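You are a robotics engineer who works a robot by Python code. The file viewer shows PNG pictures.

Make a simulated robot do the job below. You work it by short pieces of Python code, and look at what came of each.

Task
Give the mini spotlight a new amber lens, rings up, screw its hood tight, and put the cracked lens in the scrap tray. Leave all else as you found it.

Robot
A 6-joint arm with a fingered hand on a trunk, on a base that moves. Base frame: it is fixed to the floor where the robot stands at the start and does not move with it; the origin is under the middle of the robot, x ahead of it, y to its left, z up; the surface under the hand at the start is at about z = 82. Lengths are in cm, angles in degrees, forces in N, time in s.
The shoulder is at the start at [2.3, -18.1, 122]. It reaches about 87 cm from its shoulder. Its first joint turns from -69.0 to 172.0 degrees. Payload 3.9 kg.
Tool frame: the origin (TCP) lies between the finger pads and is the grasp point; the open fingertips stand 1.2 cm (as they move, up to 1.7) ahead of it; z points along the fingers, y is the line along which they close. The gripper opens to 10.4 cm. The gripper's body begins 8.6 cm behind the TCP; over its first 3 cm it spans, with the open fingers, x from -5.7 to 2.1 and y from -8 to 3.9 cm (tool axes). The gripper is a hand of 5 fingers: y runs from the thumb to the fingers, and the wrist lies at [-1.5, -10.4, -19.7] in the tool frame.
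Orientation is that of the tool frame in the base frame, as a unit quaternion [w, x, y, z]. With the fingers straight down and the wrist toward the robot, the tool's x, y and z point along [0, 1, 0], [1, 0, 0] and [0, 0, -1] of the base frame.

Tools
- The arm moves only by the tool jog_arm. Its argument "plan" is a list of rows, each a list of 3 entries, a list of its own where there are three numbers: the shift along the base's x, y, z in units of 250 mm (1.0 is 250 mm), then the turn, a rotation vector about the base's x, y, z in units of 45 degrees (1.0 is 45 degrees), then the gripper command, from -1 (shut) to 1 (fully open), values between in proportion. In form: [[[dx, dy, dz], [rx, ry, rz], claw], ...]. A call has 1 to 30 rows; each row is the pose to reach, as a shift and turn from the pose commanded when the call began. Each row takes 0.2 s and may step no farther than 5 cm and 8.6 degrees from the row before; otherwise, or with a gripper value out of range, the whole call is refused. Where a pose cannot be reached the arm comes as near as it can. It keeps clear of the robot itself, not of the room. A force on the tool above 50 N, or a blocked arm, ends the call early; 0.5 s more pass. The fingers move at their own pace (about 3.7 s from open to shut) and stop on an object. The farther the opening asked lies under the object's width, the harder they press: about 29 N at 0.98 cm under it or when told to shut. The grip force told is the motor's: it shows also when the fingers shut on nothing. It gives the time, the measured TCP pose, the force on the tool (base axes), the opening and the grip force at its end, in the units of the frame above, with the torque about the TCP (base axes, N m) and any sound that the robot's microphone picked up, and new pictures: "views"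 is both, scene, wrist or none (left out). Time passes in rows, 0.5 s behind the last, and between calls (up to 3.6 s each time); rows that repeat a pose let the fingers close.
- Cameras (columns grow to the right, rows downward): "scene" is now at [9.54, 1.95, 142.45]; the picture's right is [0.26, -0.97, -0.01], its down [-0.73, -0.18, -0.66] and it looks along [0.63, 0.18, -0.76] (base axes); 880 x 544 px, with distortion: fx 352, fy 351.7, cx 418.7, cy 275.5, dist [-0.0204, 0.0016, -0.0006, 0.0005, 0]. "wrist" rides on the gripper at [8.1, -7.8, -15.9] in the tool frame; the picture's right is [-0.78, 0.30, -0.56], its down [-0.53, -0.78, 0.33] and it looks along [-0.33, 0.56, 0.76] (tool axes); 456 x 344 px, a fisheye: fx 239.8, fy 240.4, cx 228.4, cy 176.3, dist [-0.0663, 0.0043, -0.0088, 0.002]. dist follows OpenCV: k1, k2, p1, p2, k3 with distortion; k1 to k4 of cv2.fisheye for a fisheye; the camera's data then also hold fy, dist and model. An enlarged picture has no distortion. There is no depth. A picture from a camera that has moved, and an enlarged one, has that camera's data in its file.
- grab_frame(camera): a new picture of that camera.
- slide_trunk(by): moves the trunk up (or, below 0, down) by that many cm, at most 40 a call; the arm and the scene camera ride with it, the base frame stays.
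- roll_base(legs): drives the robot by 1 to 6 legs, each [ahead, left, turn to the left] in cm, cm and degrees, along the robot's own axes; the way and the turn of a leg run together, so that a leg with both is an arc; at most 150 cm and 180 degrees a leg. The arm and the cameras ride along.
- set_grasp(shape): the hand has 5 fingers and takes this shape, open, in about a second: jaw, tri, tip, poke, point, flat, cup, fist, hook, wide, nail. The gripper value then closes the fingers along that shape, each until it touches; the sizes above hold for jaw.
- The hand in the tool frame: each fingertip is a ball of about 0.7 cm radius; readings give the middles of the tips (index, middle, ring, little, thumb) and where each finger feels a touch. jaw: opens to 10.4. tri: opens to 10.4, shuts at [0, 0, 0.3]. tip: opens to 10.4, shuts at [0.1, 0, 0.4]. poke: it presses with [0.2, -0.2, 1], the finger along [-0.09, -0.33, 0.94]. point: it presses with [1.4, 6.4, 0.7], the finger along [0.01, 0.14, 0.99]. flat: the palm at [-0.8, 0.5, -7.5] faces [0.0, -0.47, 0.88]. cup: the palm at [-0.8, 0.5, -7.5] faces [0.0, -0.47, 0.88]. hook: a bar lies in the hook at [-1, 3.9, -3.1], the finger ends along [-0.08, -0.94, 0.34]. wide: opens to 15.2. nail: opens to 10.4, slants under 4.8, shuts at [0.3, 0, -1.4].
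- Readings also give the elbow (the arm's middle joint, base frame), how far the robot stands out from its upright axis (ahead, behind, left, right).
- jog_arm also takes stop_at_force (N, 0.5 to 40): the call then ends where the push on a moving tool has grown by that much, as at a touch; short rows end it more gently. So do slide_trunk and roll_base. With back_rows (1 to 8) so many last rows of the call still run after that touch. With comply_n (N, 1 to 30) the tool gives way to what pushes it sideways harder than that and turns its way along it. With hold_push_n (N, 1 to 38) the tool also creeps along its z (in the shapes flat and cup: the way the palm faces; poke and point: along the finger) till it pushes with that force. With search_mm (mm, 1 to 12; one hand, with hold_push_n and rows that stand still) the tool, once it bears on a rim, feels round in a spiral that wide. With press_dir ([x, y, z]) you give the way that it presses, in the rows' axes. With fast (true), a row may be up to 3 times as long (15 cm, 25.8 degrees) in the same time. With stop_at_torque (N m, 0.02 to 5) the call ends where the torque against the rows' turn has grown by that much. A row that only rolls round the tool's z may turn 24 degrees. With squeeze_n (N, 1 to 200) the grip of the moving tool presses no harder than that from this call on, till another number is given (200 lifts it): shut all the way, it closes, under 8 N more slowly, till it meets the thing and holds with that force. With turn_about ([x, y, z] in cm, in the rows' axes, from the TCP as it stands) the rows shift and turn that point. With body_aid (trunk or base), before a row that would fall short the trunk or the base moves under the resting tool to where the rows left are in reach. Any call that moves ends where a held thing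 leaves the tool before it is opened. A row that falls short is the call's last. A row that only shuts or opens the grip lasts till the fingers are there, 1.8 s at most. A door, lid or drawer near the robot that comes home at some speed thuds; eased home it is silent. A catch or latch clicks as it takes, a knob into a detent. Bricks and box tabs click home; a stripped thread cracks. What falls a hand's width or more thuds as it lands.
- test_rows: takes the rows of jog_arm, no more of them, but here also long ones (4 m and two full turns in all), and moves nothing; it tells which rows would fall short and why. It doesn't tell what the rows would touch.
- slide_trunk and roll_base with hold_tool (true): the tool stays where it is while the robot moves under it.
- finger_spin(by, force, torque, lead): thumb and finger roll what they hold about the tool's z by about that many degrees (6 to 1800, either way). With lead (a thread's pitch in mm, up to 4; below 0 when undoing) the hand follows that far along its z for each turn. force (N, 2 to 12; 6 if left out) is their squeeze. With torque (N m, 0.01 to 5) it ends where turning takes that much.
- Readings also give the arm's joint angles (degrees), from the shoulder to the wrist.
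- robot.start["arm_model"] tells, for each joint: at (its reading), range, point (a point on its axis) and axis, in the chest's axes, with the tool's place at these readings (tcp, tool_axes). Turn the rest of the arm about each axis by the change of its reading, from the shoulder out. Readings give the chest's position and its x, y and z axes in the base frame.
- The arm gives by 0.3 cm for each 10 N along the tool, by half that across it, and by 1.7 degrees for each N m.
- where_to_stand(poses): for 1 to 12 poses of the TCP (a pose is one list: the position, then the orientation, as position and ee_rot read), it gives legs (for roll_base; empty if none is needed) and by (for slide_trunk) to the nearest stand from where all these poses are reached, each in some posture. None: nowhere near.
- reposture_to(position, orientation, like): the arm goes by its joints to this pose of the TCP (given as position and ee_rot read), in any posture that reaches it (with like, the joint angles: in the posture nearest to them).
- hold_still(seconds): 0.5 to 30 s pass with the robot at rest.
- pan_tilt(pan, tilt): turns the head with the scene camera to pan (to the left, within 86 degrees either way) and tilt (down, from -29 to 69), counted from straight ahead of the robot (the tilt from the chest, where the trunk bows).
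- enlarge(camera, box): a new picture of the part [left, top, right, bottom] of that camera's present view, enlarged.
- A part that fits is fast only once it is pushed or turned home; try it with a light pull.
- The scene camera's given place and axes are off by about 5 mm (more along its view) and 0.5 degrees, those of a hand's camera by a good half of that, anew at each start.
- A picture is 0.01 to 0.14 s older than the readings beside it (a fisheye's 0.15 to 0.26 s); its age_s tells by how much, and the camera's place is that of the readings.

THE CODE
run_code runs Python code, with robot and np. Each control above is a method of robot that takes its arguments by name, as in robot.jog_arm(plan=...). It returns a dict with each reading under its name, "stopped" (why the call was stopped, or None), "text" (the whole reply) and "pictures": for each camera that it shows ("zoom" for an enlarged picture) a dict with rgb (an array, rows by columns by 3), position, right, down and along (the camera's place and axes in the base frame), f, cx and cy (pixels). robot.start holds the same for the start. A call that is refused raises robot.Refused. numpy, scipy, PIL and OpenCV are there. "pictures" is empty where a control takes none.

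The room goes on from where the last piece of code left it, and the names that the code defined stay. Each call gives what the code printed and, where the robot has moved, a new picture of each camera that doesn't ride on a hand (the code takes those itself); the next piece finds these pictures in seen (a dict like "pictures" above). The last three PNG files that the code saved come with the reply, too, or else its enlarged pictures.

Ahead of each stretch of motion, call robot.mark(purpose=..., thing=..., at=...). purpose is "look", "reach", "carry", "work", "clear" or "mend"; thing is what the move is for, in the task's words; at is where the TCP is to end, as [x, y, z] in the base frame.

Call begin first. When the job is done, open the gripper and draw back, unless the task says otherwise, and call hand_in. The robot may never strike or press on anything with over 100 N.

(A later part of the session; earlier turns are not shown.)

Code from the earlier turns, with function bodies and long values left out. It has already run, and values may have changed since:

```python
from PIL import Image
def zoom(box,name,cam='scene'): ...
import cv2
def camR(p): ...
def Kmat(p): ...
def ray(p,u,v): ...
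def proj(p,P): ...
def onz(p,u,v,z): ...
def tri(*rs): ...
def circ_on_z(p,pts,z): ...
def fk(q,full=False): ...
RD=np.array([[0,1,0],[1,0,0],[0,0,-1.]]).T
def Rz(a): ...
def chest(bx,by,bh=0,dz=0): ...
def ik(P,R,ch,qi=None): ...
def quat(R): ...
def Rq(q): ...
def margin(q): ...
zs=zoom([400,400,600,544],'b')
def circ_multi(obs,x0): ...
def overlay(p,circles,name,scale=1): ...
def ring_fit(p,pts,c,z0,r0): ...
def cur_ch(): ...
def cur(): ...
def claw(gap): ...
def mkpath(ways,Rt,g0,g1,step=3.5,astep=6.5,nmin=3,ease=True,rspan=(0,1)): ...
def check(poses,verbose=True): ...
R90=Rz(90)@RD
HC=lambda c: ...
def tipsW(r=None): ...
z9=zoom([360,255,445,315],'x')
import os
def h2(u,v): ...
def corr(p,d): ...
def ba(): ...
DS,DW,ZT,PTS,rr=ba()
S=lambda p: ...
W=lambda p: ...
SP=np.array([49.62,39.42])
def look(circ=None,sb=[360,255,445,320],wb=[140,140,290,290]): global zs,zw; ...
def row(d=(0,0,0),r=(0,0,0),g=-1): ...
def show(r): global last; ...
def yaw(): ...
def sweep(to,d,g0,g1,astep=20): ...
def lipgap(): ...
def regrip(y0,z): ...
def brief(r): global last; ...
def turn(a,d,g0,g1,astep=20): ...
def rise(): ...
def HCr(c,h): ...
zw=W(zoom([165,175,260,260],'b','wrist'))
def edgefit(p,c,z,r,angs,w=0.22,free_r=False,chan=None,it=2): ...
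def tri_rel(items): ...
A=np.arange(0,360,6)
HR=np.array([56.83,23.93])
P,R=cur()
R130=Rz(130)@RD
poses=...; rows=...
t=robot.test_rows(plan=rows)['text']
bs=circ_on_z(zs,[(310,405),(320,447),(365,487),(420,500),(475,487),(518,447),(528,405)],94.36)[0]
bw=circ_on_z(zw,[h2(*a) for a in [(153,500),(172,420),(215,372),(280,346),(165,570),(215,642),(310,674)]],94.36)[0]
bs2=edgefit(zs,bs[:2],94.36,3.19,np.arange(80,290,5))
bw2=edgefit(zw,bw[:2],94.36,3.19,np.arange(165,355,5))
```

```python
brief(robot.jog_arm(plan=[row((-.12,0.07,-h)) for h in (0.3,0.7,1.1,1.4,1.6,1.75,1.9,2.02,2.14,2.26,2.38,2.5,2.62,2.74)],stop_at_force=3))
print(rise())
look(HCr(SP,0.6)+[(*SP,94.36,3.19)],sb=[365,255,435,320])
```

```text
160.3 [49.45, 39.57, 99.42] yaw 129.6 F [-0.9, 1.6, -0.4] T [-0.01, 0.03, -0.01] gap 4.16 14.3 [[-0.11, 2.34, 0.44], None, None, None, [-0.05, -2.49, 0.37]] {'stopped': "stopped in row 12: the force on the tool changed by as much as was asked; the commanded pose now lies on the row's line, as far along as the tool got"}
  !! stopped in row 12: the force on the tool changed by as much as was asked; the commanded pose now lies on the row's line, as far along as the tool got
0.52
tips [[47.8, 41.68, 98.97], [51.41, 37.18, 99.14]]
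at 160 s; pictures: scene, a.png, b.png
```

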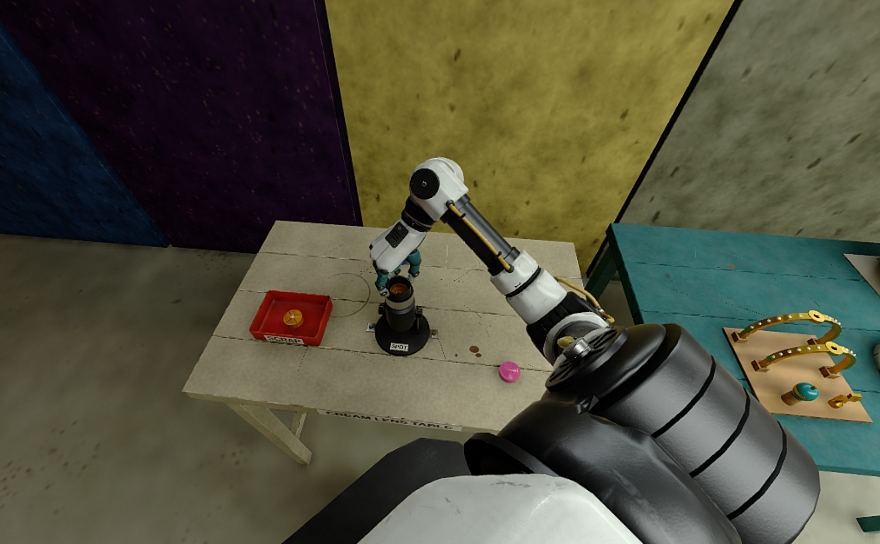

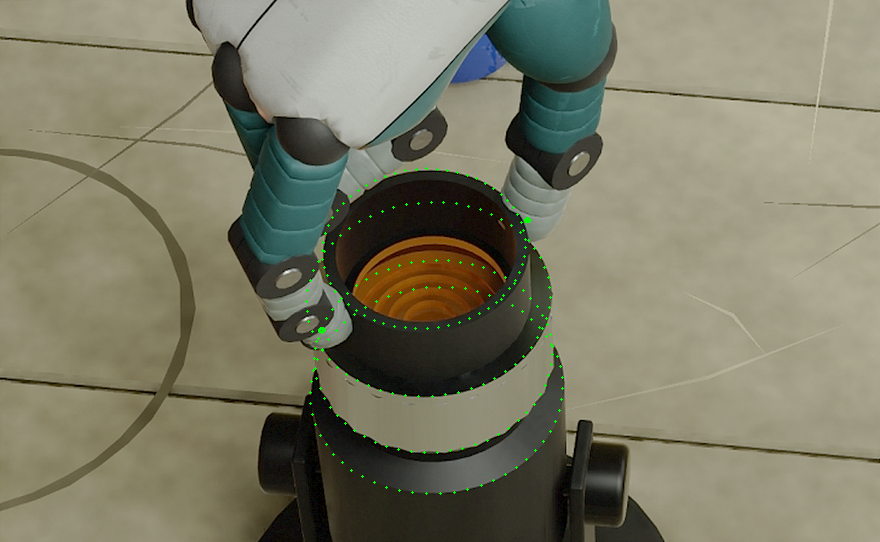

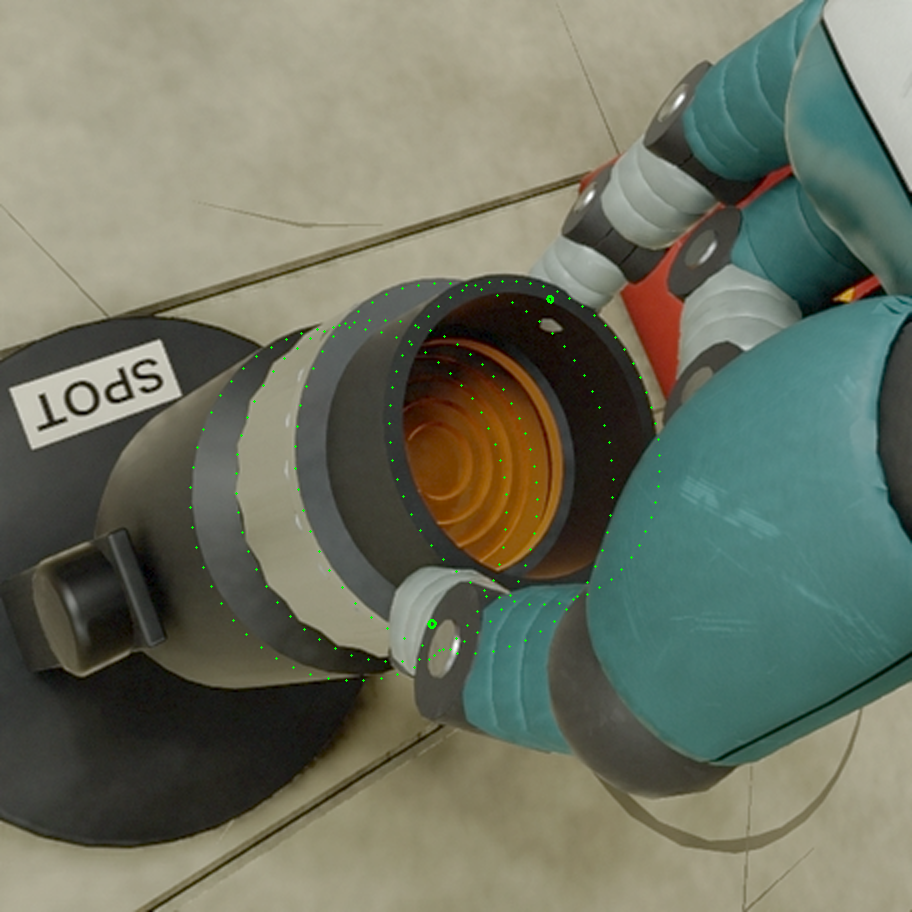

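```python
robot.mark(purpose='work',thing='hood',at=[49.6,39.45,98.9])
a=-124; rows=turn(a,(0.15,0.0,-0.08),-1,-1,astep=14)
for i,r_ in enumerate(rows): r_[0][2]-=0.15*min(1,(i+1)/2)/25
brief(robot.jog_arm(plan=rows,stop_at_torque=0.2))
look(HCr(SP,0.5)+[(*SP,94.36,3.19)],sb=[365,255,435,320])
```

```text
162.9 [49.6, 39.36, 99.47] yaw 5.6 F [2.7, 0.6, 3.4] T [0.01, 0.0, 0.02] gap 4.17 13.8 [[-0.11, 2.33, 0.42], None, None, None, [-0.08, -2.51, 0.32]] {}
tips [[52.27, 39.55, 99.01], [46.52, 39.08, 99.2]]
at 163 s; pictures: scene, a.png, b.png
```

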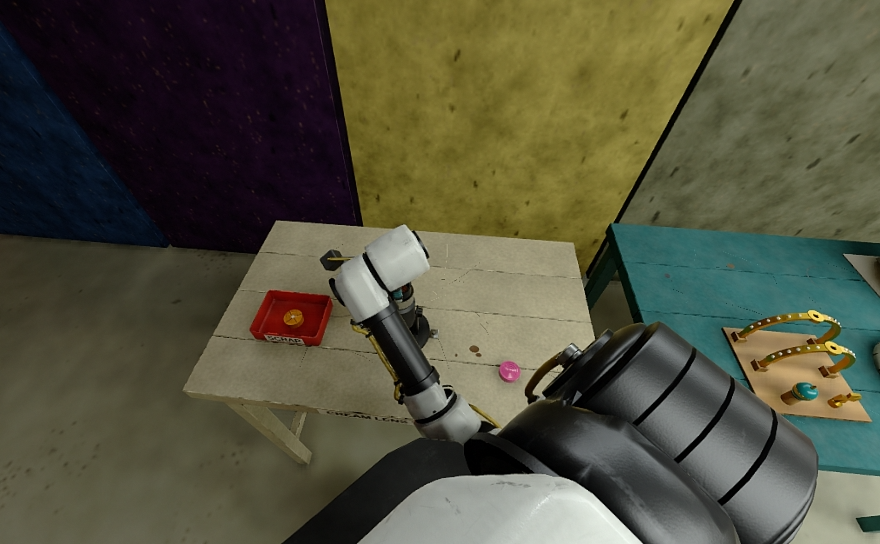

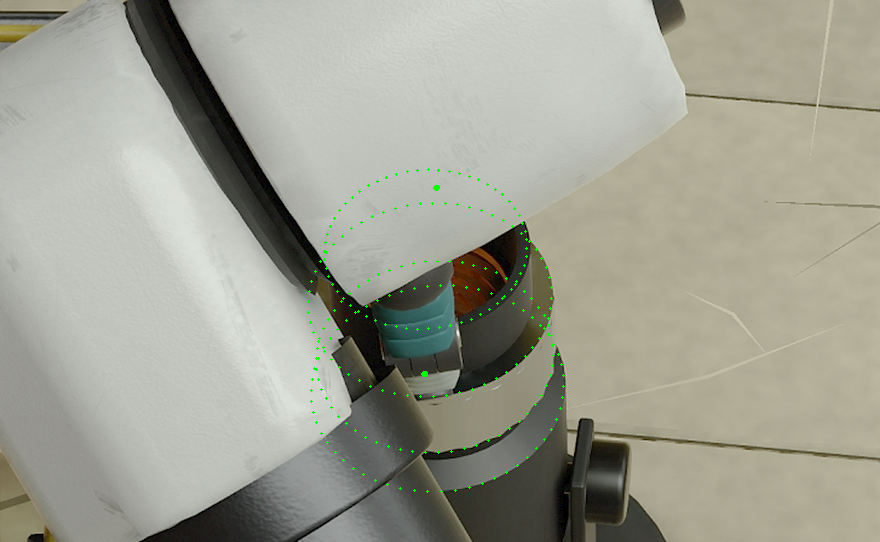

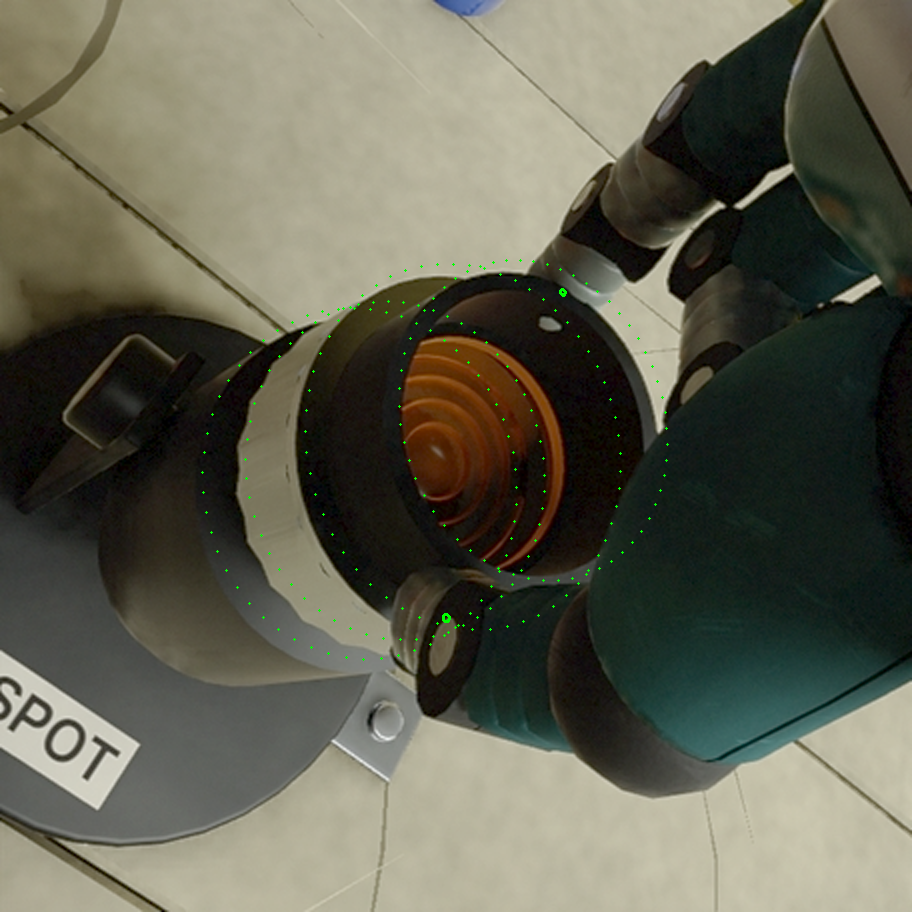

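```python
def cw_stroke(dback,dstroke,tq=0.2,sq=14):
    brief(robot.jog_arm(plan=[row(g=claw(6.4))]))
    brief(robot.jog_arm(plan=sweep(130,dback,claw(6.4),claw(6.4))))
    rs=rise(); print('rise',rs)
    brief(robot.jog_arm(plan=[row()],squeeze_n=sq))
    if not 3.8<last['finger_gap']<4.7: print('odd grip'); return None
    rows=turn(-124,dstroke,-1,-1,astep=15)
    for i,r_ in enumerate(rows): r_[0][2]-=0.1*min(1,(i+1)/2)/25
    brief(robot.jog_arm(plan=rows,stop_at_torque=tq))
    return rs
r1=cw_stroke((0.02,0.0,0.02),(0,-0.05,-0.07))
if r1 is not None and not last['stopped']: r2=cw_stroke((0,0.05,0.1),(0,-0.05,-0.07))
look(HCr(SP,0.35)+[(*SP,94.36,3.19)],sb=[365,255,435,320])
```

```text
164.3 [49.32, 39.52, 99.3] yaw 5.5 F [-0.3, -1.0, -0.8] T [0.04, -0.02, -0.02] gap 6.55 0.0 None {'mean force': [0.6, 0.04, 1.11]}
167.2 [49.55, 39.49, 99.35] yaw 130.2 F [0.1, -0.4, -0.4] T [-0.04, -0.03, 0.03] gap 6.55 0.0 None {}
rise 0.47
169.2 [49.55, 39.52, 99.3] yaw 130.3 F [-1.0, 2.2, 0.6] T [0.05, 0.03, -0.02] gap 4.33 14.3 [[0.02, 2.52, 0.5], None, None, None, [0.08, -2.32, 0.35]] {'mean force': [-0.43, 0.52, 0.04]}
171.6 [49.62, 39.36, 99.04] yaw 6.2 F [0.5, 0.5, -0.3] T [0.02, -0.04, 0.03] gap 4.26 13.2 [[0.04, 2.44, 0.44], None, None, None, [0.2, -2.41, 0.25]] {}
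173.1 [49.61, 39.38, 99.0] yaw 6.3 F [0.3, -0.2, 0.0] T [-0.04, 0.02, -0.02] gap 6.51 0.0 None {'mean force': [0.12, 0.06, 0.32]}
175.2 [49.58, 39.51, 99.2] yaw 130.0 F [-0.4, 0.6, 0.2] T [-0.01, 0.0, -0.01] gap 6.51 0.0 None {}
rise 0.39
177.1 [49.57, 39.52, 99.18] yaw 129.7 F [-0.5, 1.3, 0.0] T [0.04, 0.03, -0.01] gap 4.22 13.7 [[0.13, 2.38, 0.3], None, None, None, [-0.06, -2.44, 0.25]] {'mean force': [-0.18, 0.36, 0.12]}
179.6 [49.52, 39.38, 99.15] yaw 5.8 F [-0.5, -0.6, 0.6] T [0.02, -0.02, 0.06] gap 4.1 14.0 [[0.15, 2.41, 0.38], None, None, None, [-0.04, -2.43, 0.33]] {}
tips [[52.29, 39.74, 98.75], [46.64, 39.11, 98.91]]
at 180 s; pictures: scene, a.png, b.png
```

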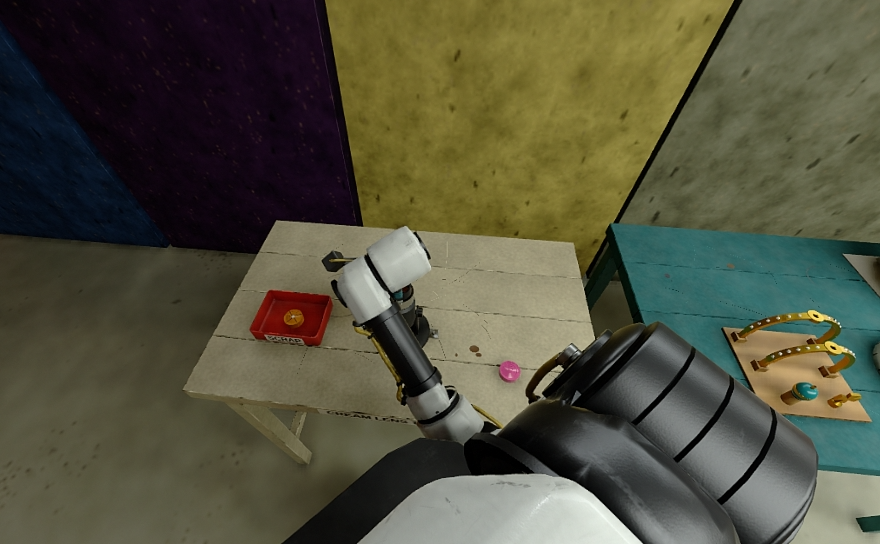

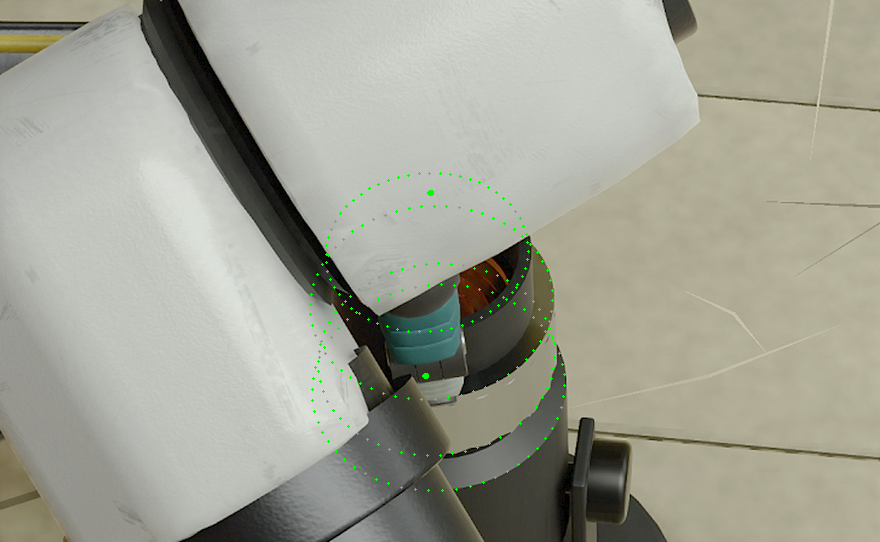

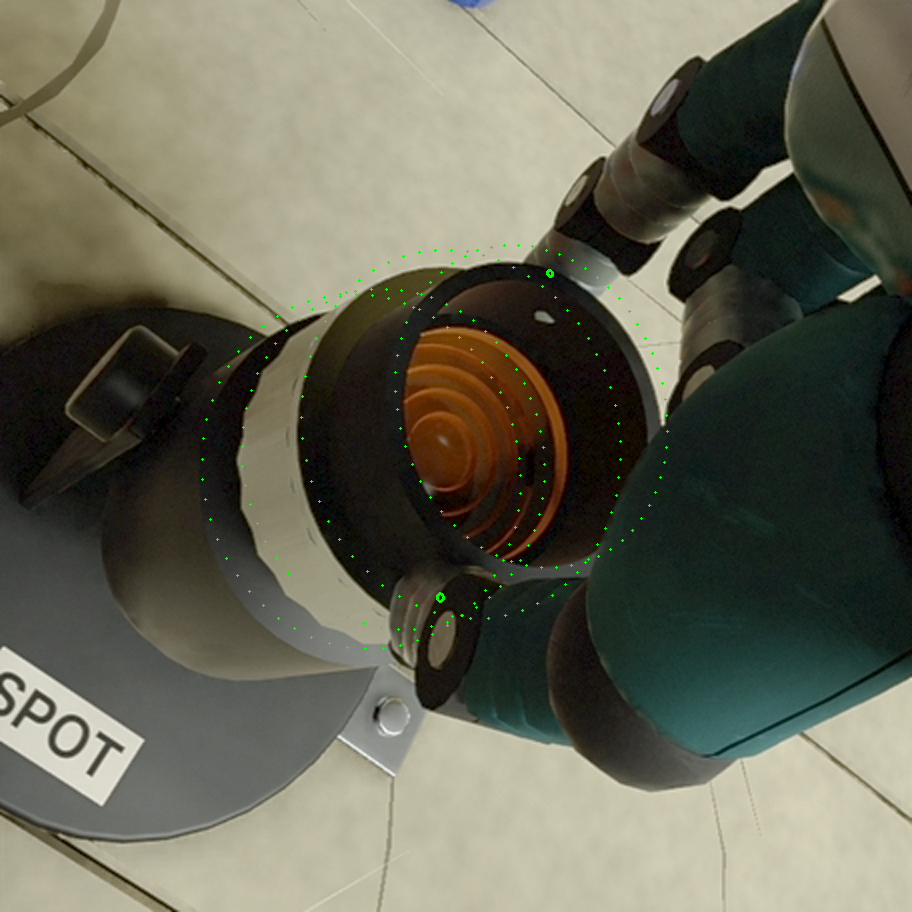

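```python
tot=372
for i in range(7):
    rs=cw_stroke((0,0.05,0.1),(0,-0.05,-0.07),tq=0.2)
    tot+=130-yaw(); print('tot',tot)
    if rs is None or last['stopped'] or abs(last['ft_torque'][2])>0.13: break
look(HCr(SP,0.0)+[(*SP,94.36,3.19)],sb=[365,255,435,320])
```

```text
181.0 [49.54, 39.33, 99.1] yaw 5.8 F [0.1, -0.3, -0.2] T [-0.02, -0.01, 0.01] gap 6.57 0.0 None {'mean force': [-0.43, 0.31, 0.33]}
183.0 [49.59, 39.51, 99.13] yaw 130.2 F [-0.5, 0.3, -0.1] T [0.01, -0.02, -0.04] gap 6.59 0.0 None {}
rise 0.33
185.0 [49.57, 39.5, 99.09] yaw 130.1 F [-0.7, 1.8, 0.2] T [0.01, 0.01, 0.01] gap 4.22 13.8 [[-0.01, 2.46, 0.33], None, None, None, [0.09, -2.45, 0.32]] {'mean force': [-0.23, 0.47, -0.08]}
187.4 [49.52, 39.36, 98.97] yaw 5.8 F [-0.1, -0.1, -0.3] T [0.01, -0.01, 0.03] gap 4.19 13.9 [[-0.01, 2.54, 0.35], None, None, None, [0.03, -2.34, 0.33]] {}
tot 496.24683044982396
188.8 [49.51, 39.37, 98.93] yaw 6.1 F [0.3, 0.0, 0.0] T [-0.04, 0.02, -0.03] gap 6.52 0.0 None {'mean force': [0.21, 0.2, 0.43]}
190.9 [49.52, 39.47, 99.19] yaw 130.1 F [0.0, 0.8, -0.3] T [-0.03, -0.01, -0.07] gap 6.52 0.1 None {}
rise 0.26
193.6 [49.54, 39.45, 99.14] yaw 129.9 F [-1.4, -1.3, 1.0] T [0.06, 0.05, -0.02] gap 4.16 14.3 [[-0.05, 2.5, 0.44], None, None, None, [-0.12, -2.35, 0.39]] {'mean force': [-0.05, -0.25, 0.14]}
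196.1 [49.52, 39.43, 98.97] yaw 5.8 F [-0.3, 3.0, -0.6] T [0.02, -0.01, 0.05] gap 4.08 14.2 [[-0.03, 2.42, 0.34], None, None, None, [-0.13, -2.39, 0.32]] {}
tot 620.493934656154
197.5 [49.55, 39.33, 98.99] yaw 6.0 F [-0.4, 0.4, -0.6] T [-0.01, -0.02, 0.03] gap 6.59 0.1 None {'mean force': [-0.39, 0.85, -0.12]}
199.6 [49.62, 39.41, 99.13] yaw 130.1 F [-0.7, 0.4, -0.5] T [0.01, 0.0, -0.01] gap 6.59 0.0 None {}
rise 0.18
202.4 [49.63, 39.43, 99.11] yaw 130.0 F [-1.5, 2.5, 0.1] T [0.06, 0.02, -0.02] gap 4.3 14.1 [[-0.03, 2.44, 0.41], None, None, None, [0.06, -2.45, 0.31]] {'mean force': [-0.29, 0.77, -0.02]}
205.5 [49.58, 39.44, 98.89] yaw 6.0 F [1.4, -1.9, 2.8] T [-0.03, -0.02, -0.01] gap 4.26 14.7 [[-0.06, 2.37, 0.44], None, None, None, [0.09, -2.58, 0.19]] {}
tot 744.4939291854822
207.1 [49.57, 39.52, 98.78] yaw 6.1 F [0.8, -0.1, 0.3] T [0.05, 0.03, -0.03] gap 6.4 0.1 None {'mean force': [-0.02, -0.51, 0.69]}
209.3 [49.62, 39.49, 98.9] yaw 129.9 F [0.0, 0.5, 0.4] T [-0.05, -0.02, 0.03] gap 6.4 0.1 None {}
rise 0.11
211.5 [49.61, 39.49, 98.87] yaw 129.9 F [-0.3, 0.8, -0.5] T [-0.01, -0.03, 0.0] gap 4.3 13.8 [[-0.04, 2.41, 0.42], None, None, None, [0.01, -2.33, 0.4]] {'mean force': [-0.29, 0.23, 0.03]}
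213.9 [49.51, 39.41, 98.76] yaw 5.7 F [0.8, 1.8, 0.1] T [0.04, -0.03, 0.04] gap 4.25 13.8 [[0.01, 2.35, 0.4], None, None, None, [-0.11, -2.41, 0.32]] {}
tot 868.8185020712209
215.3 [49.44, 39.31, 98.93] yaw 5.8 F [0.2, 0.1, 0.3] T [0.0, -0.05, -0.01] gap 6.56 0.0 None {'mean force': [0.17, 0.71, -0.45]}
217.3 [49.64, 39.54, 98.95] yaw 130.2 F [-0.3, -0.3, 0.0] T [-0.01, 0.01, 0.0] gap 6.54 0.0 None {}
rise 0.04
219.3 [49.62, 39.53, 98.93] yaw 130.0 F [-0.8, 1.7, 0.6] T [0.03, -0.03, 0.02] gap 4.28 13.6 [[0.11, 2.55, 0.48], None, None, None, [0.03, -2.33, 0.36]] {'mean force': [-0.52, 0.46, 0.11]}
222.4 [49.47, 39.38, 98.76] yaw 6.2 F [-1.1, -0.4, 2.9] T [-0.03, 0.04, -0.01] gap 4.28 14.0 [[0.01, 2.37, 0.43], None, None, None, [0.03, -2.38, 0.29]] {}
tot 992.6571431044804
223.9 [49.48, 39.45, 98.61] yaw 6.2 F [0.3, 0.4, 0.4] T [0.0, 0.0, 0.01] gap 6.45 0.1 None {'mean force': [0.0, -0.25, 0.64]}
226.1 [49.54, 39.45, 98.8] yaw 130.1 F [-0.7, 0.0, -0.5] T [0.0, 0.0, -0.04] gap 6.45 0.0 None {}
rise -0.01
228.3 [49.52, 39.45, 98.79] yaw 129.9 F [-1.2, 1.0, -0.1] T [-0.01, -0.03, -0.03] gap 4.23 13.6 [[0.0, 2.35, 0.39], None, None, None, [-0.02, -2.38, 0.29]] {'mean force': [-0.15, 0.42, 0.11]}
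230.5 [49.65, 39.22, 98.59] yaw 38.6 F [1.2, 2.7, 1.5] T [0.05, -0.01, 0.14] gap 4.24 14.1 [[-0.03, 2.42, 0.41], None, None, None, [0.25, -2.34, 0.3]] {'stopped': 'stopped in row 9: the torque grew by the amount asked; the commanded pose is now the measured one'}
  !! stopped in row 9: the torque grew by the amount asked; the commanded pose is now the measured one
tot 1084.095942514594
tips [[51.88, 40.93, 98.16], [47.22, 37.54, 98.3]]
at 230 s; pictures: scene, a.png, b.png
```

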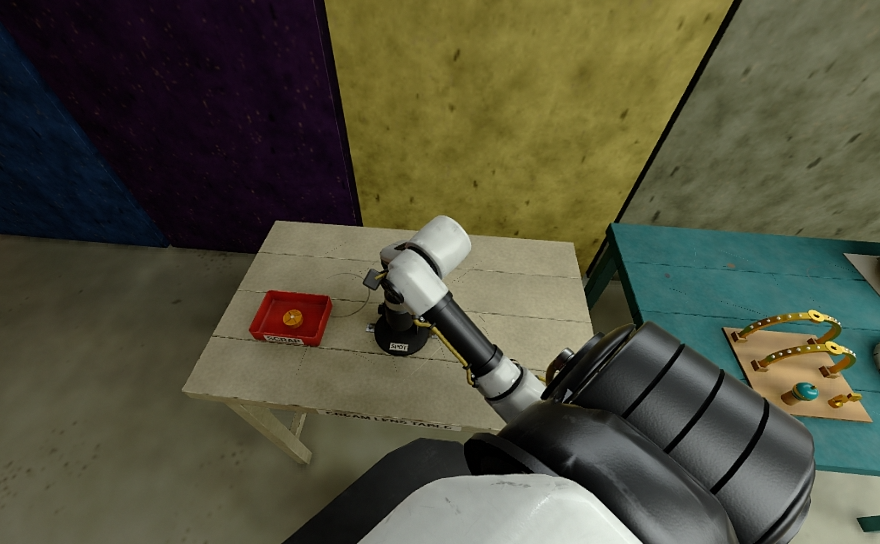

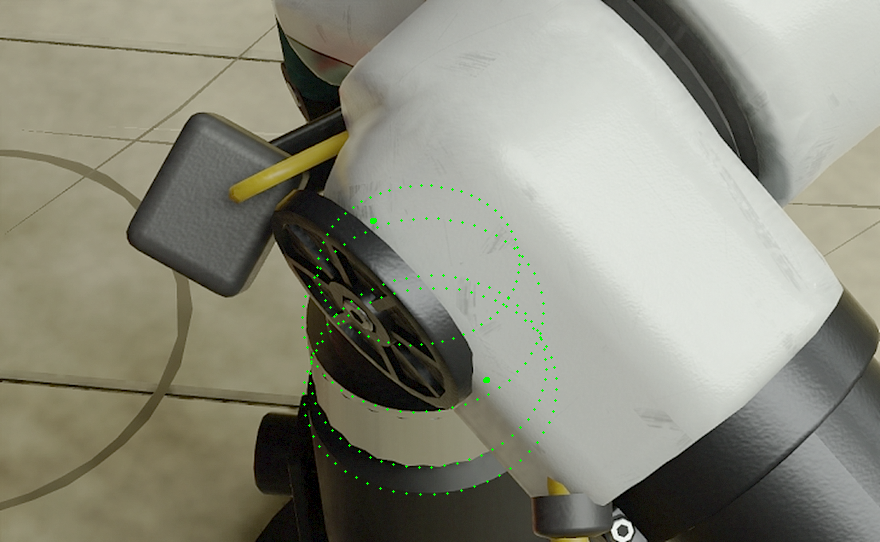

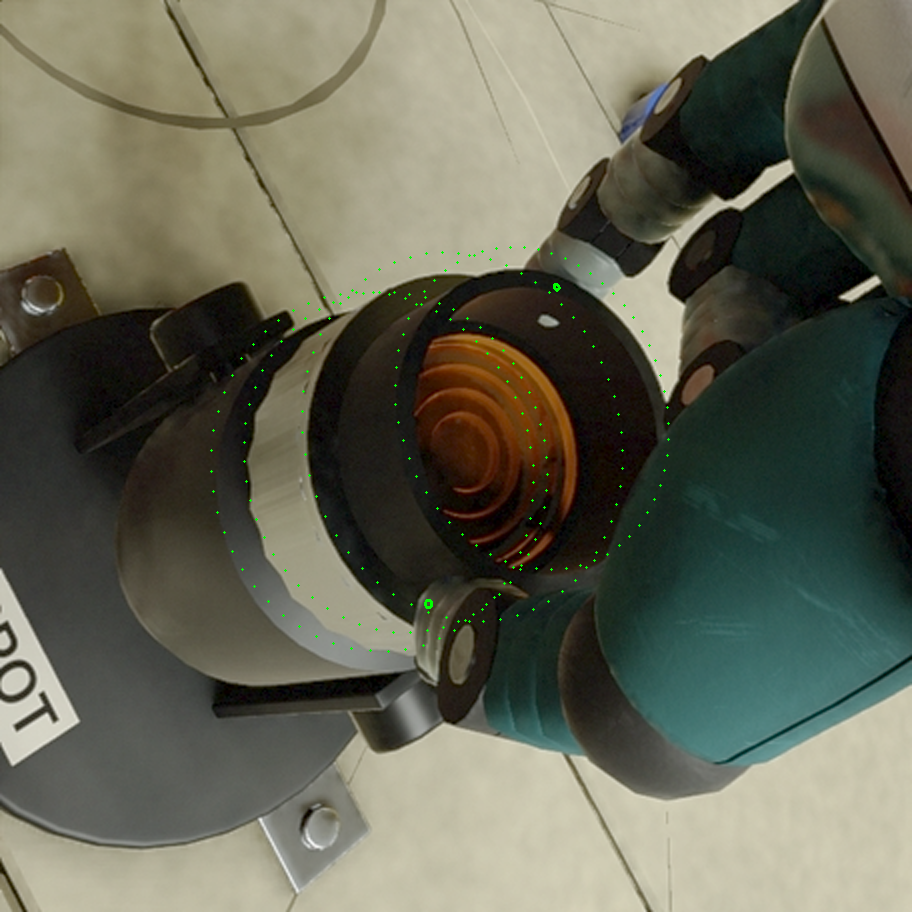

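```python
def scal(name):
    z=S(robot.enlarge(camera='scene',box=[384,296,418,316])['pictures']['zoom']); overlay(z,[],name); return z
zA=scal('a')
brief(robot.jog_arm(plan=[row((0.03,0.08,0),(0,0,-a)) for a in (1.5,3,4.5,6,7.5,9,9,9)],stop_at_torque=0.25,squeeze_n=18)); print(last['fingertips'])
zB=scal('c')
zw=W(robot.enlarge(camera='wrist',box=[140,140,290,290])['pictures']['zoom']); overlay(zw,[],'b',2)
```

```text
233.0 [49.55, 39.45, 98.59] yaw 30.5 F [2.5, -3.3, -0.2] T [0.01, -0.02, 0.4] gap 4.04 17.3 [[0.15, 2.45, 0.38], None, None, None, [-0.19, -2.39, 0.2]] {'mean force': [1.99, -2.2, 0.4]}
[[0.09, 2.8, 0.43], [-0.72, -0.1, -5.89], [-2.58, -0.48, -6.56], [-3.77, -0.6, -7.08], [-0.33, -2.87, 0.29]]
at 233 s; pictures: scene, a.png, c.png, b.png
```

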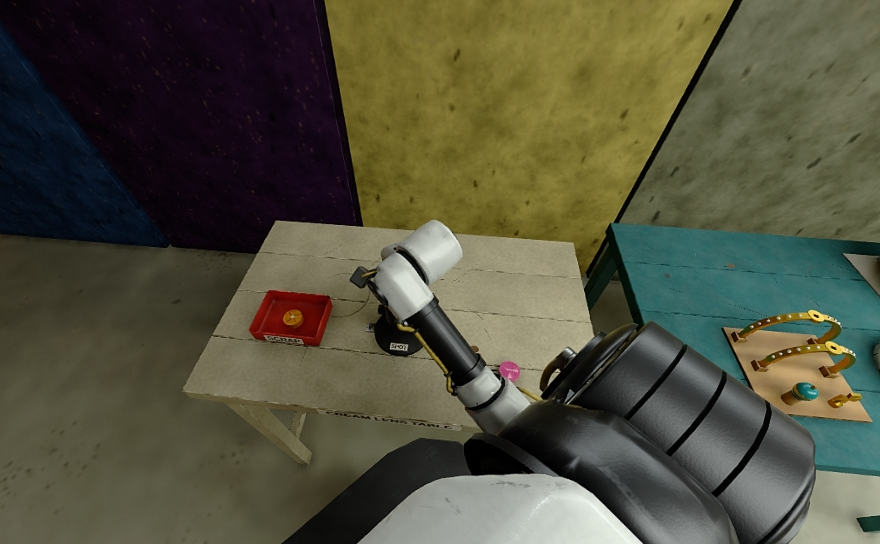

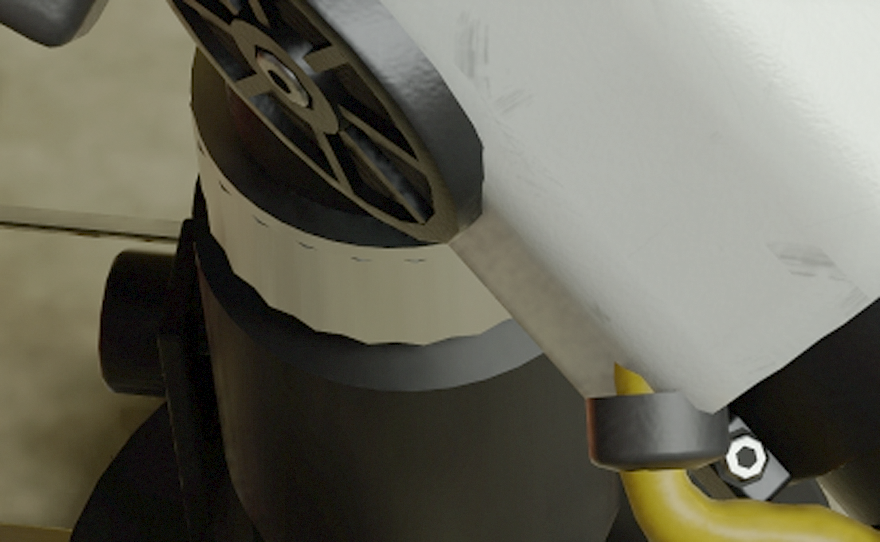

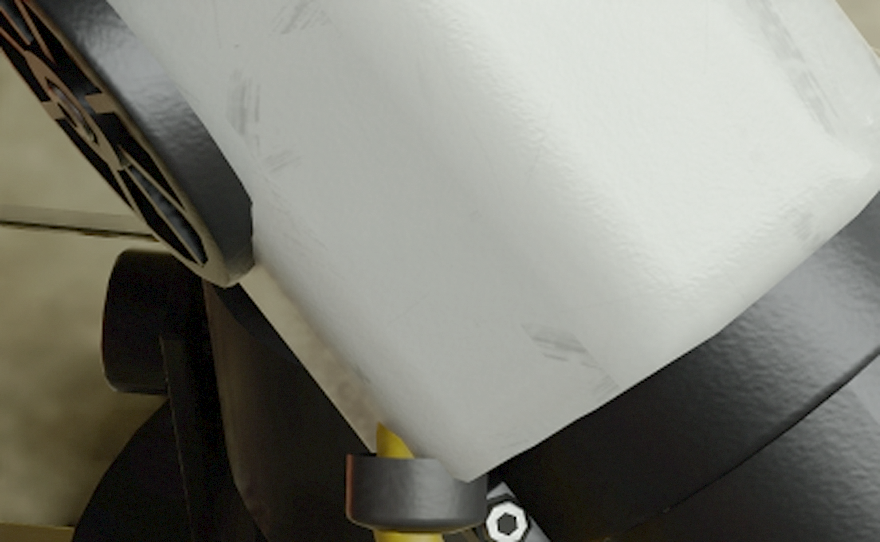

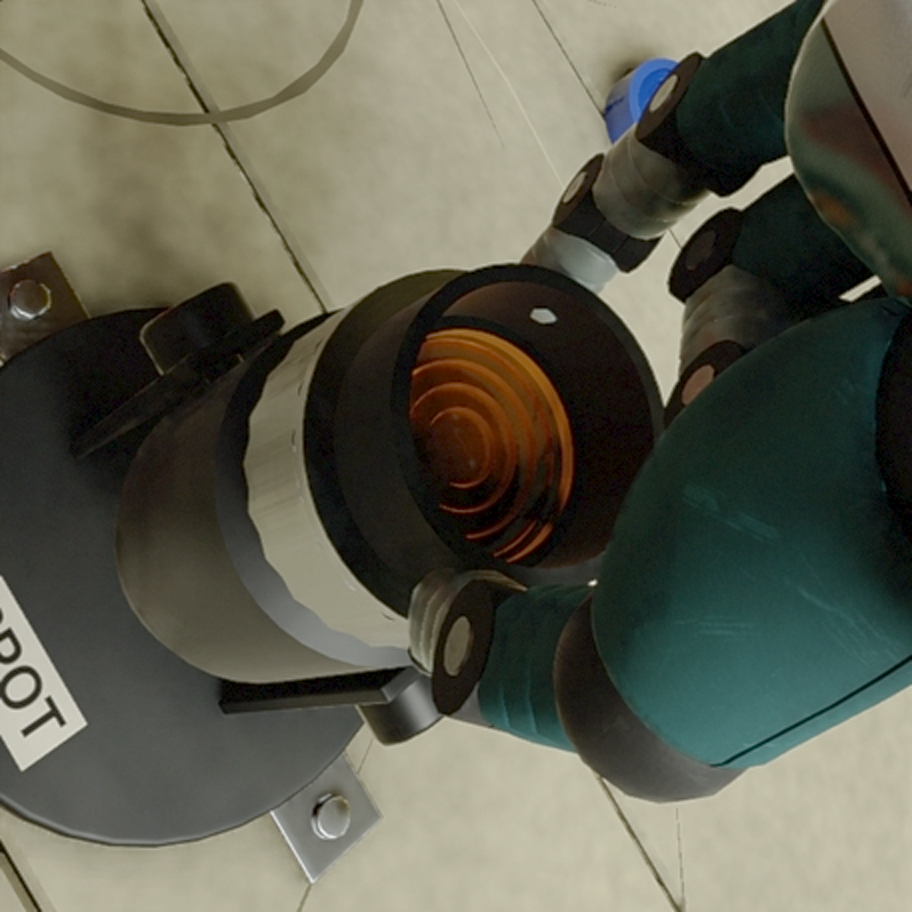

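```python
import glob
fs=sorted(glob.glob('**/*zoom*.png',recursive=True)); print(fs[-6:], os.listdir('.')[-10:])
for f in fs[-5:]:
    im=Image.open(f); print(f,im.size,im.info)
```

```text
['pics/256_zoom.png', 'pics/259_zoom.png', 'pics/260_zoom.png', 'pics/262_zoom.png', 'pics/264_zoom.png', 'pics/265_zoom.png'] ['now.json', '.link', '.new', 'a.png', '.mark', 'c.png', '.shown', 'printed.txt', 'pics', 'b.png']
pics/259_zoom.png (880, 542) {}
pics/260_zoom.png (456, 456) {}
pics/262_zoom.png (880, 542) {}
pics/264_zoom.png (880, 542) {}
pics/265_zoom.png (456, 456) {}
at 233 s; pictures: none, as the robot has not moved
```

```python
def rotcam(p,a,rgb):
    q=dict(p); c=np.r_[SP,0]; q['position']=Rz(a)@(p['position']-c)+c
    for k in ('right','down','along'): q[k]=Rz(a)@p[k]
    q['rgb']=rgb; return q
zb=rotcam(zw,8.1,np.array(Image.open('pics/260_zoom.png').convert('RGB')))
def unwrap(p,c,a0,a1,r=2.96):
    aa,hh=np.meshgrid(np.radians(np.arange(a0,a1,0.125)),np.arange(97.9,94.7,-0.015))
    uv=proj(p,np.c_[c[0]+r*np.cos(aa).ravel(),c[1]+r*np.sin(aa).ravel(),hh.ravel()]).astype(np.float32)
    im=cv2.remap(p['rgb'],uv[:,0].reshape(aa.shape),uv[:,1].reshape(aa.shape),cv2.INTER_CUBIC)
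    return (255*(im/255.)**0.55).astype(np.uint8)
ims=[]
for p,bolt,pts in ((zb,(322,826),[(308,420),(335,335),(400,285),(325,520),(380,590)]),(zw,(333,817),[(303,420),(330,325),(390,280),(322,520),(380,595)])):
    c=circ_on_z(p,[h2(*a) for a in pts],97.5)[0][:2]; c=edgefit(p,c,97.5,2.95,np.arange(70,195,4),w=.2)[0]
    b=onz(p,*h2(*bolt),82.9)[:2]-c; print(c,np.degrees(np.arctan2(b[1],b[0])))
    ims.append(unwrap(p,c,85,195))
Image.fromarray(np.vstack(ims)).save('a.png')
```

```text
[49.46 39.28] -85.69254327763828
[49.43 39.42] -91.0678001834747
at 233 s; pictures: a.png
```

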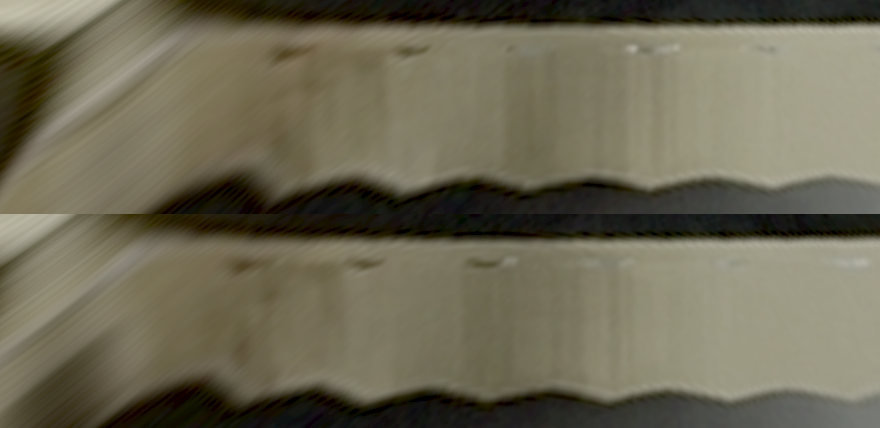

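```python
robot.mark(purpose='clear',thing='hood',at=[51,36,112])
brief(robot.jog_arm(plan=[row(g=claw(7.6))]))
P,R=cur()
rows,poses=mkpath([(*P[:2],104),(50.5,38,108),(51,36,112)],Rz(95)@RD,claw(7.6),1,step=2.6,rspan=(0.1,1))
check(poses); t=robot.test_rows(plan=rows)['text']; print(t)
if t.startswith('every'):
    brief(robot.jog_arm(plan=rows))
    print('rise',rise())
    z=S(zoom([360,262,445,360],'a')); overlay(z,[],'a')
    zoom([240,280,345,355],'b')
    z=zoom([120,150,270,300],'c','wrist'); overlay(z,[],'c',2)
```

```text
235.0 [49.56, 39.5, 98.75] yaw 29.9 F [0.2, 0.3, 0.0] T [0.02, 0.0, -0.02] gap 7.49 0.0 None {'mean force': [0.67, -0.34, 0.01]}
[49.6 39.5 98.9] [  2.  12.   0. 126.   1. -92.  19.] 0.0 18.3 [ 21.  17. 102.]
[49.6 39.5 99.5] [  2.  12.   0. 126.   1. -93.  19.] 0.0 17.7 [ 21.  17. 102.]
[ 49.6  39.5 100.4] [  3.  13.   0. 127.   3. -95.  19.] 0.0 16.6 [ 22.  17. 102.]
[ 49.6  39.4 101.5] [  3.  18.   0. 129.  11. -95.  18.] 0.0 14.7 [ 24.  14. 103.]
[ 49.7  39.2 102.7] [  3.  25.   0. 131.  20. -94.  18.] 0.0 13.1 [ 26.  12. 104.]
[ 49.8  39.  103.9] [  2.  32.   0. 132.  29. -92.  18.] 0.0 11.9 [ 29.   9. 106.]
[ 50.   38.7 105. ] [  1.  41.   0. 133.  38. -87.  18.] 0.0 11.3 [ 31.   6. 109.]
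[ 50.1  38.4 106.2] [  1.  50.   0. 133.  48. -81.  17.] 0.0 11.3 [ 34.   3. 113.]
[ 50.3  38.  107.3] [ -1.  59.   0. 132.  57. -74.  14.] 0.0 11.8 [ 35.   1. 117.]
[ 50.5  37.6 108.4] [ -2.  68.   0. 131.  66. -67.  10.] 0.0 12.9 [ 37.  -1. 122.]
[ 50.6  37.2 109.5] [ -3.  76.   0. 130.  76. -60.   3.] 0.0 14.4 [ 38.  -2. 126.]
[ 50.8  36.7 110.5] [ -2.  81.   0. 128.  85. -57.  -5.] 0.0 16.3 [ 39.  -3. 129.]
[ 50.9  36.3 111.4] [  0.  82.   0. 126.  91. -59. -12.] 0.0 18.1 [ 39.  -2. 130.]
[ 51.   36.1 111.8] [  2.  81.   0. 125.  94. -61. -17.] 0.0 19.2 [ 39.  -2. 129.]
[ 51.  36. 112.] [  3.  81.   0. 124.  95. -62. -18.] 0.0 19.6 [ 39.  -2. 129.]
every row is in reach
fingertips at the last pose, as now bent (base frame): [[50.5, 40.6, 111.5], [51.8, 35.8, 116.6], [53.5, 35.6, 117.4], [54.6, 35.6, 118.1], [51.3, 31.5, 111.6]]
239.3 [50.71, 35.99, 111.69] yaw 94.7 F [-0.6, 0.1, -0.1] T [0.0, -0.01, 0.0] gap 9.78 0.1 None {}
rise -0.18
at 240 s; pictures: scene, a.png, b.png, c.png
```

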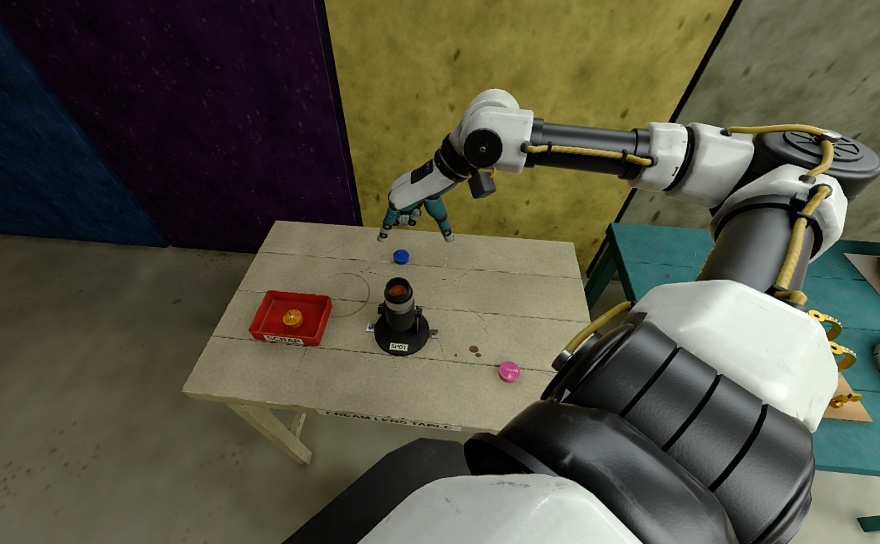

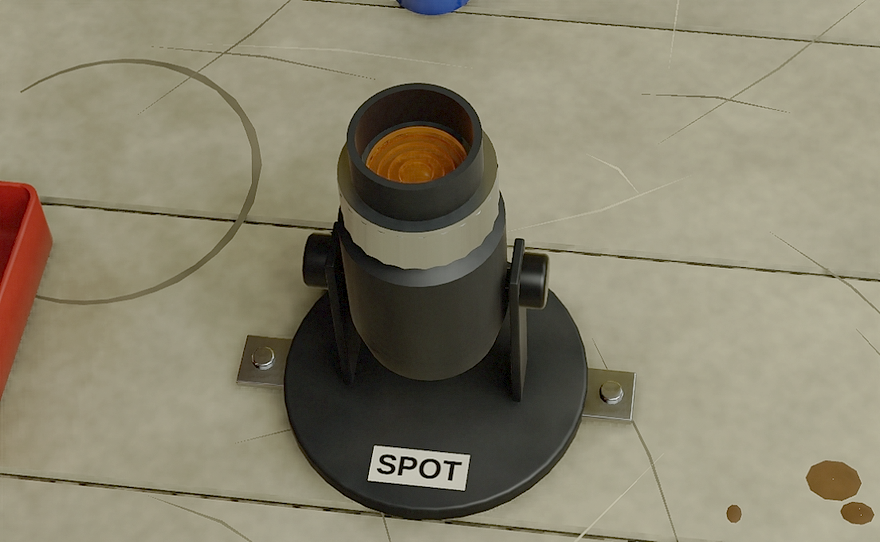

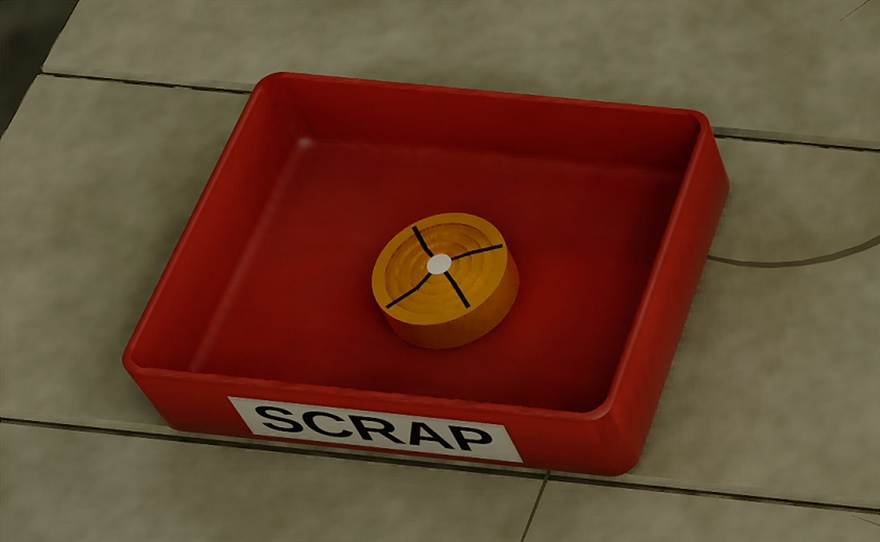

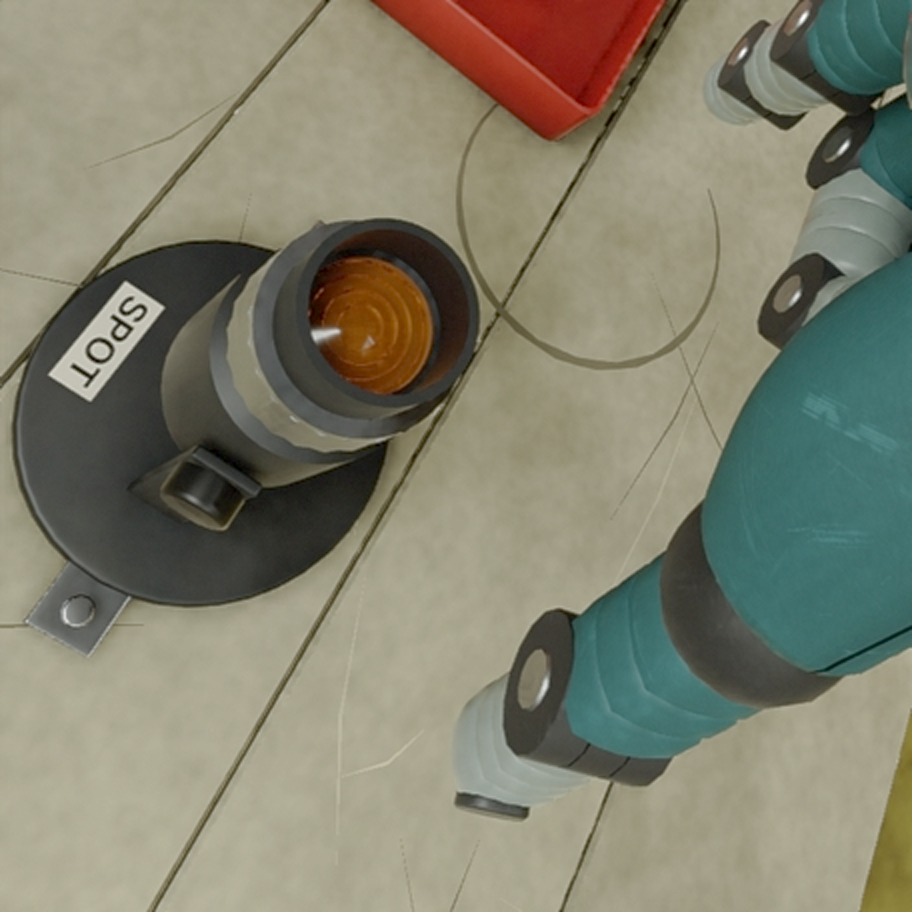

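```python
zf=robot.enlarge(camera='scene',box=[360,255,445,315])['pictures']['zoom']
g=lambda p:(255*(p['rgb'][180:,200:640]/255.)**0.6).astype(np.uint8)
Image.fromarray(np.hstack([g(z9),g(zf)])).resize((1760,724),Image.LANCZOS).save('a.png')
for p in (S(z9),S(zf)):
    b=edgefit(p,SP,94.36,3.19,np.arange(120,260,4))[0]; c=edgefit(p,SP,97.5,2.95,np.arange(120,260,4),w=.15)[0]; print((c-b).round(3))
```

```text
[ 0. -0.]
[-0. -0.]
at 242 s; pictures: a.png
```

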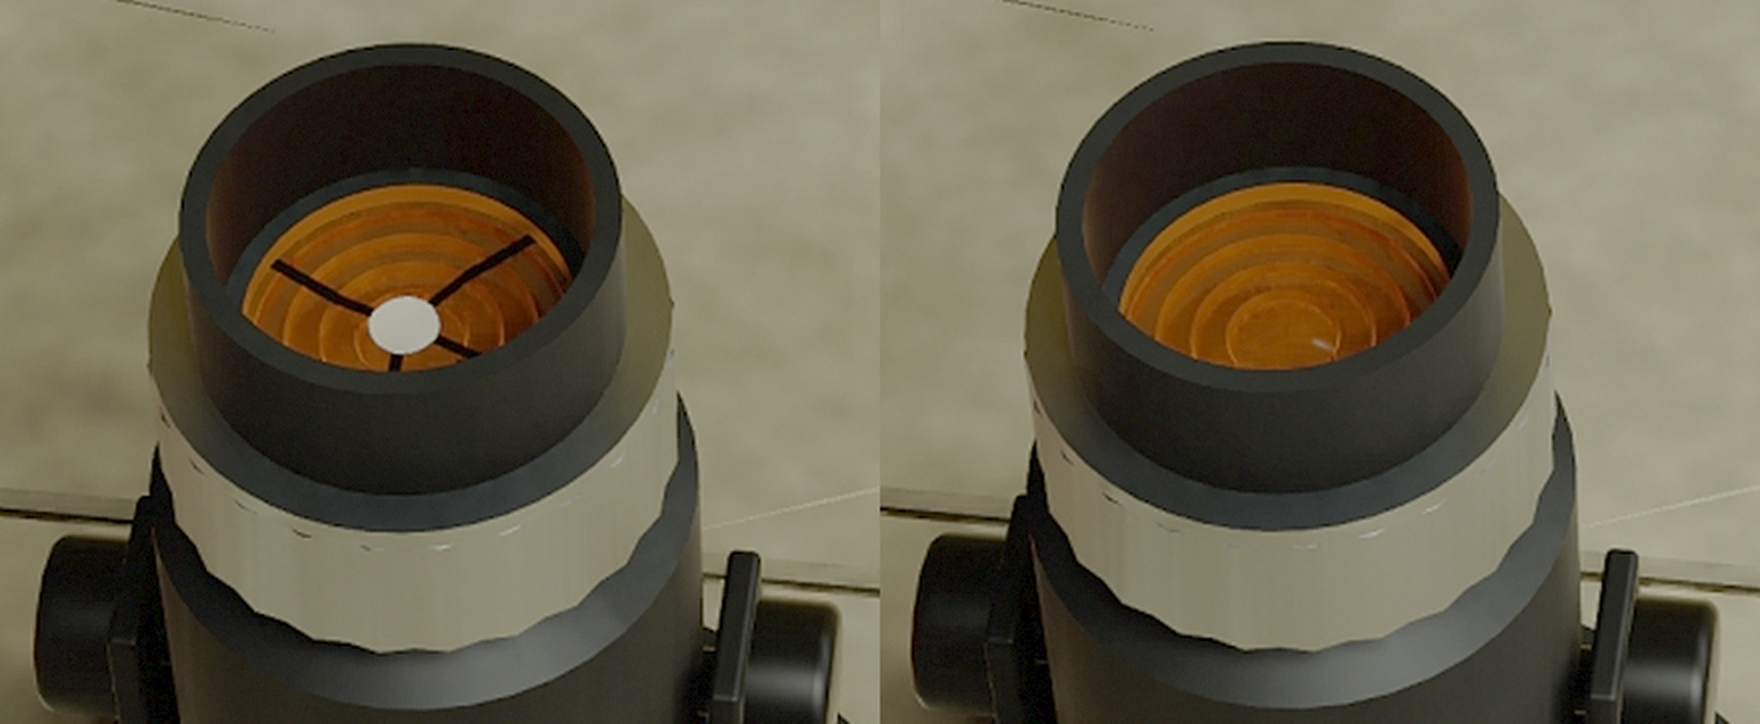

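Request:
hand_in()

```text
Handed in.
```

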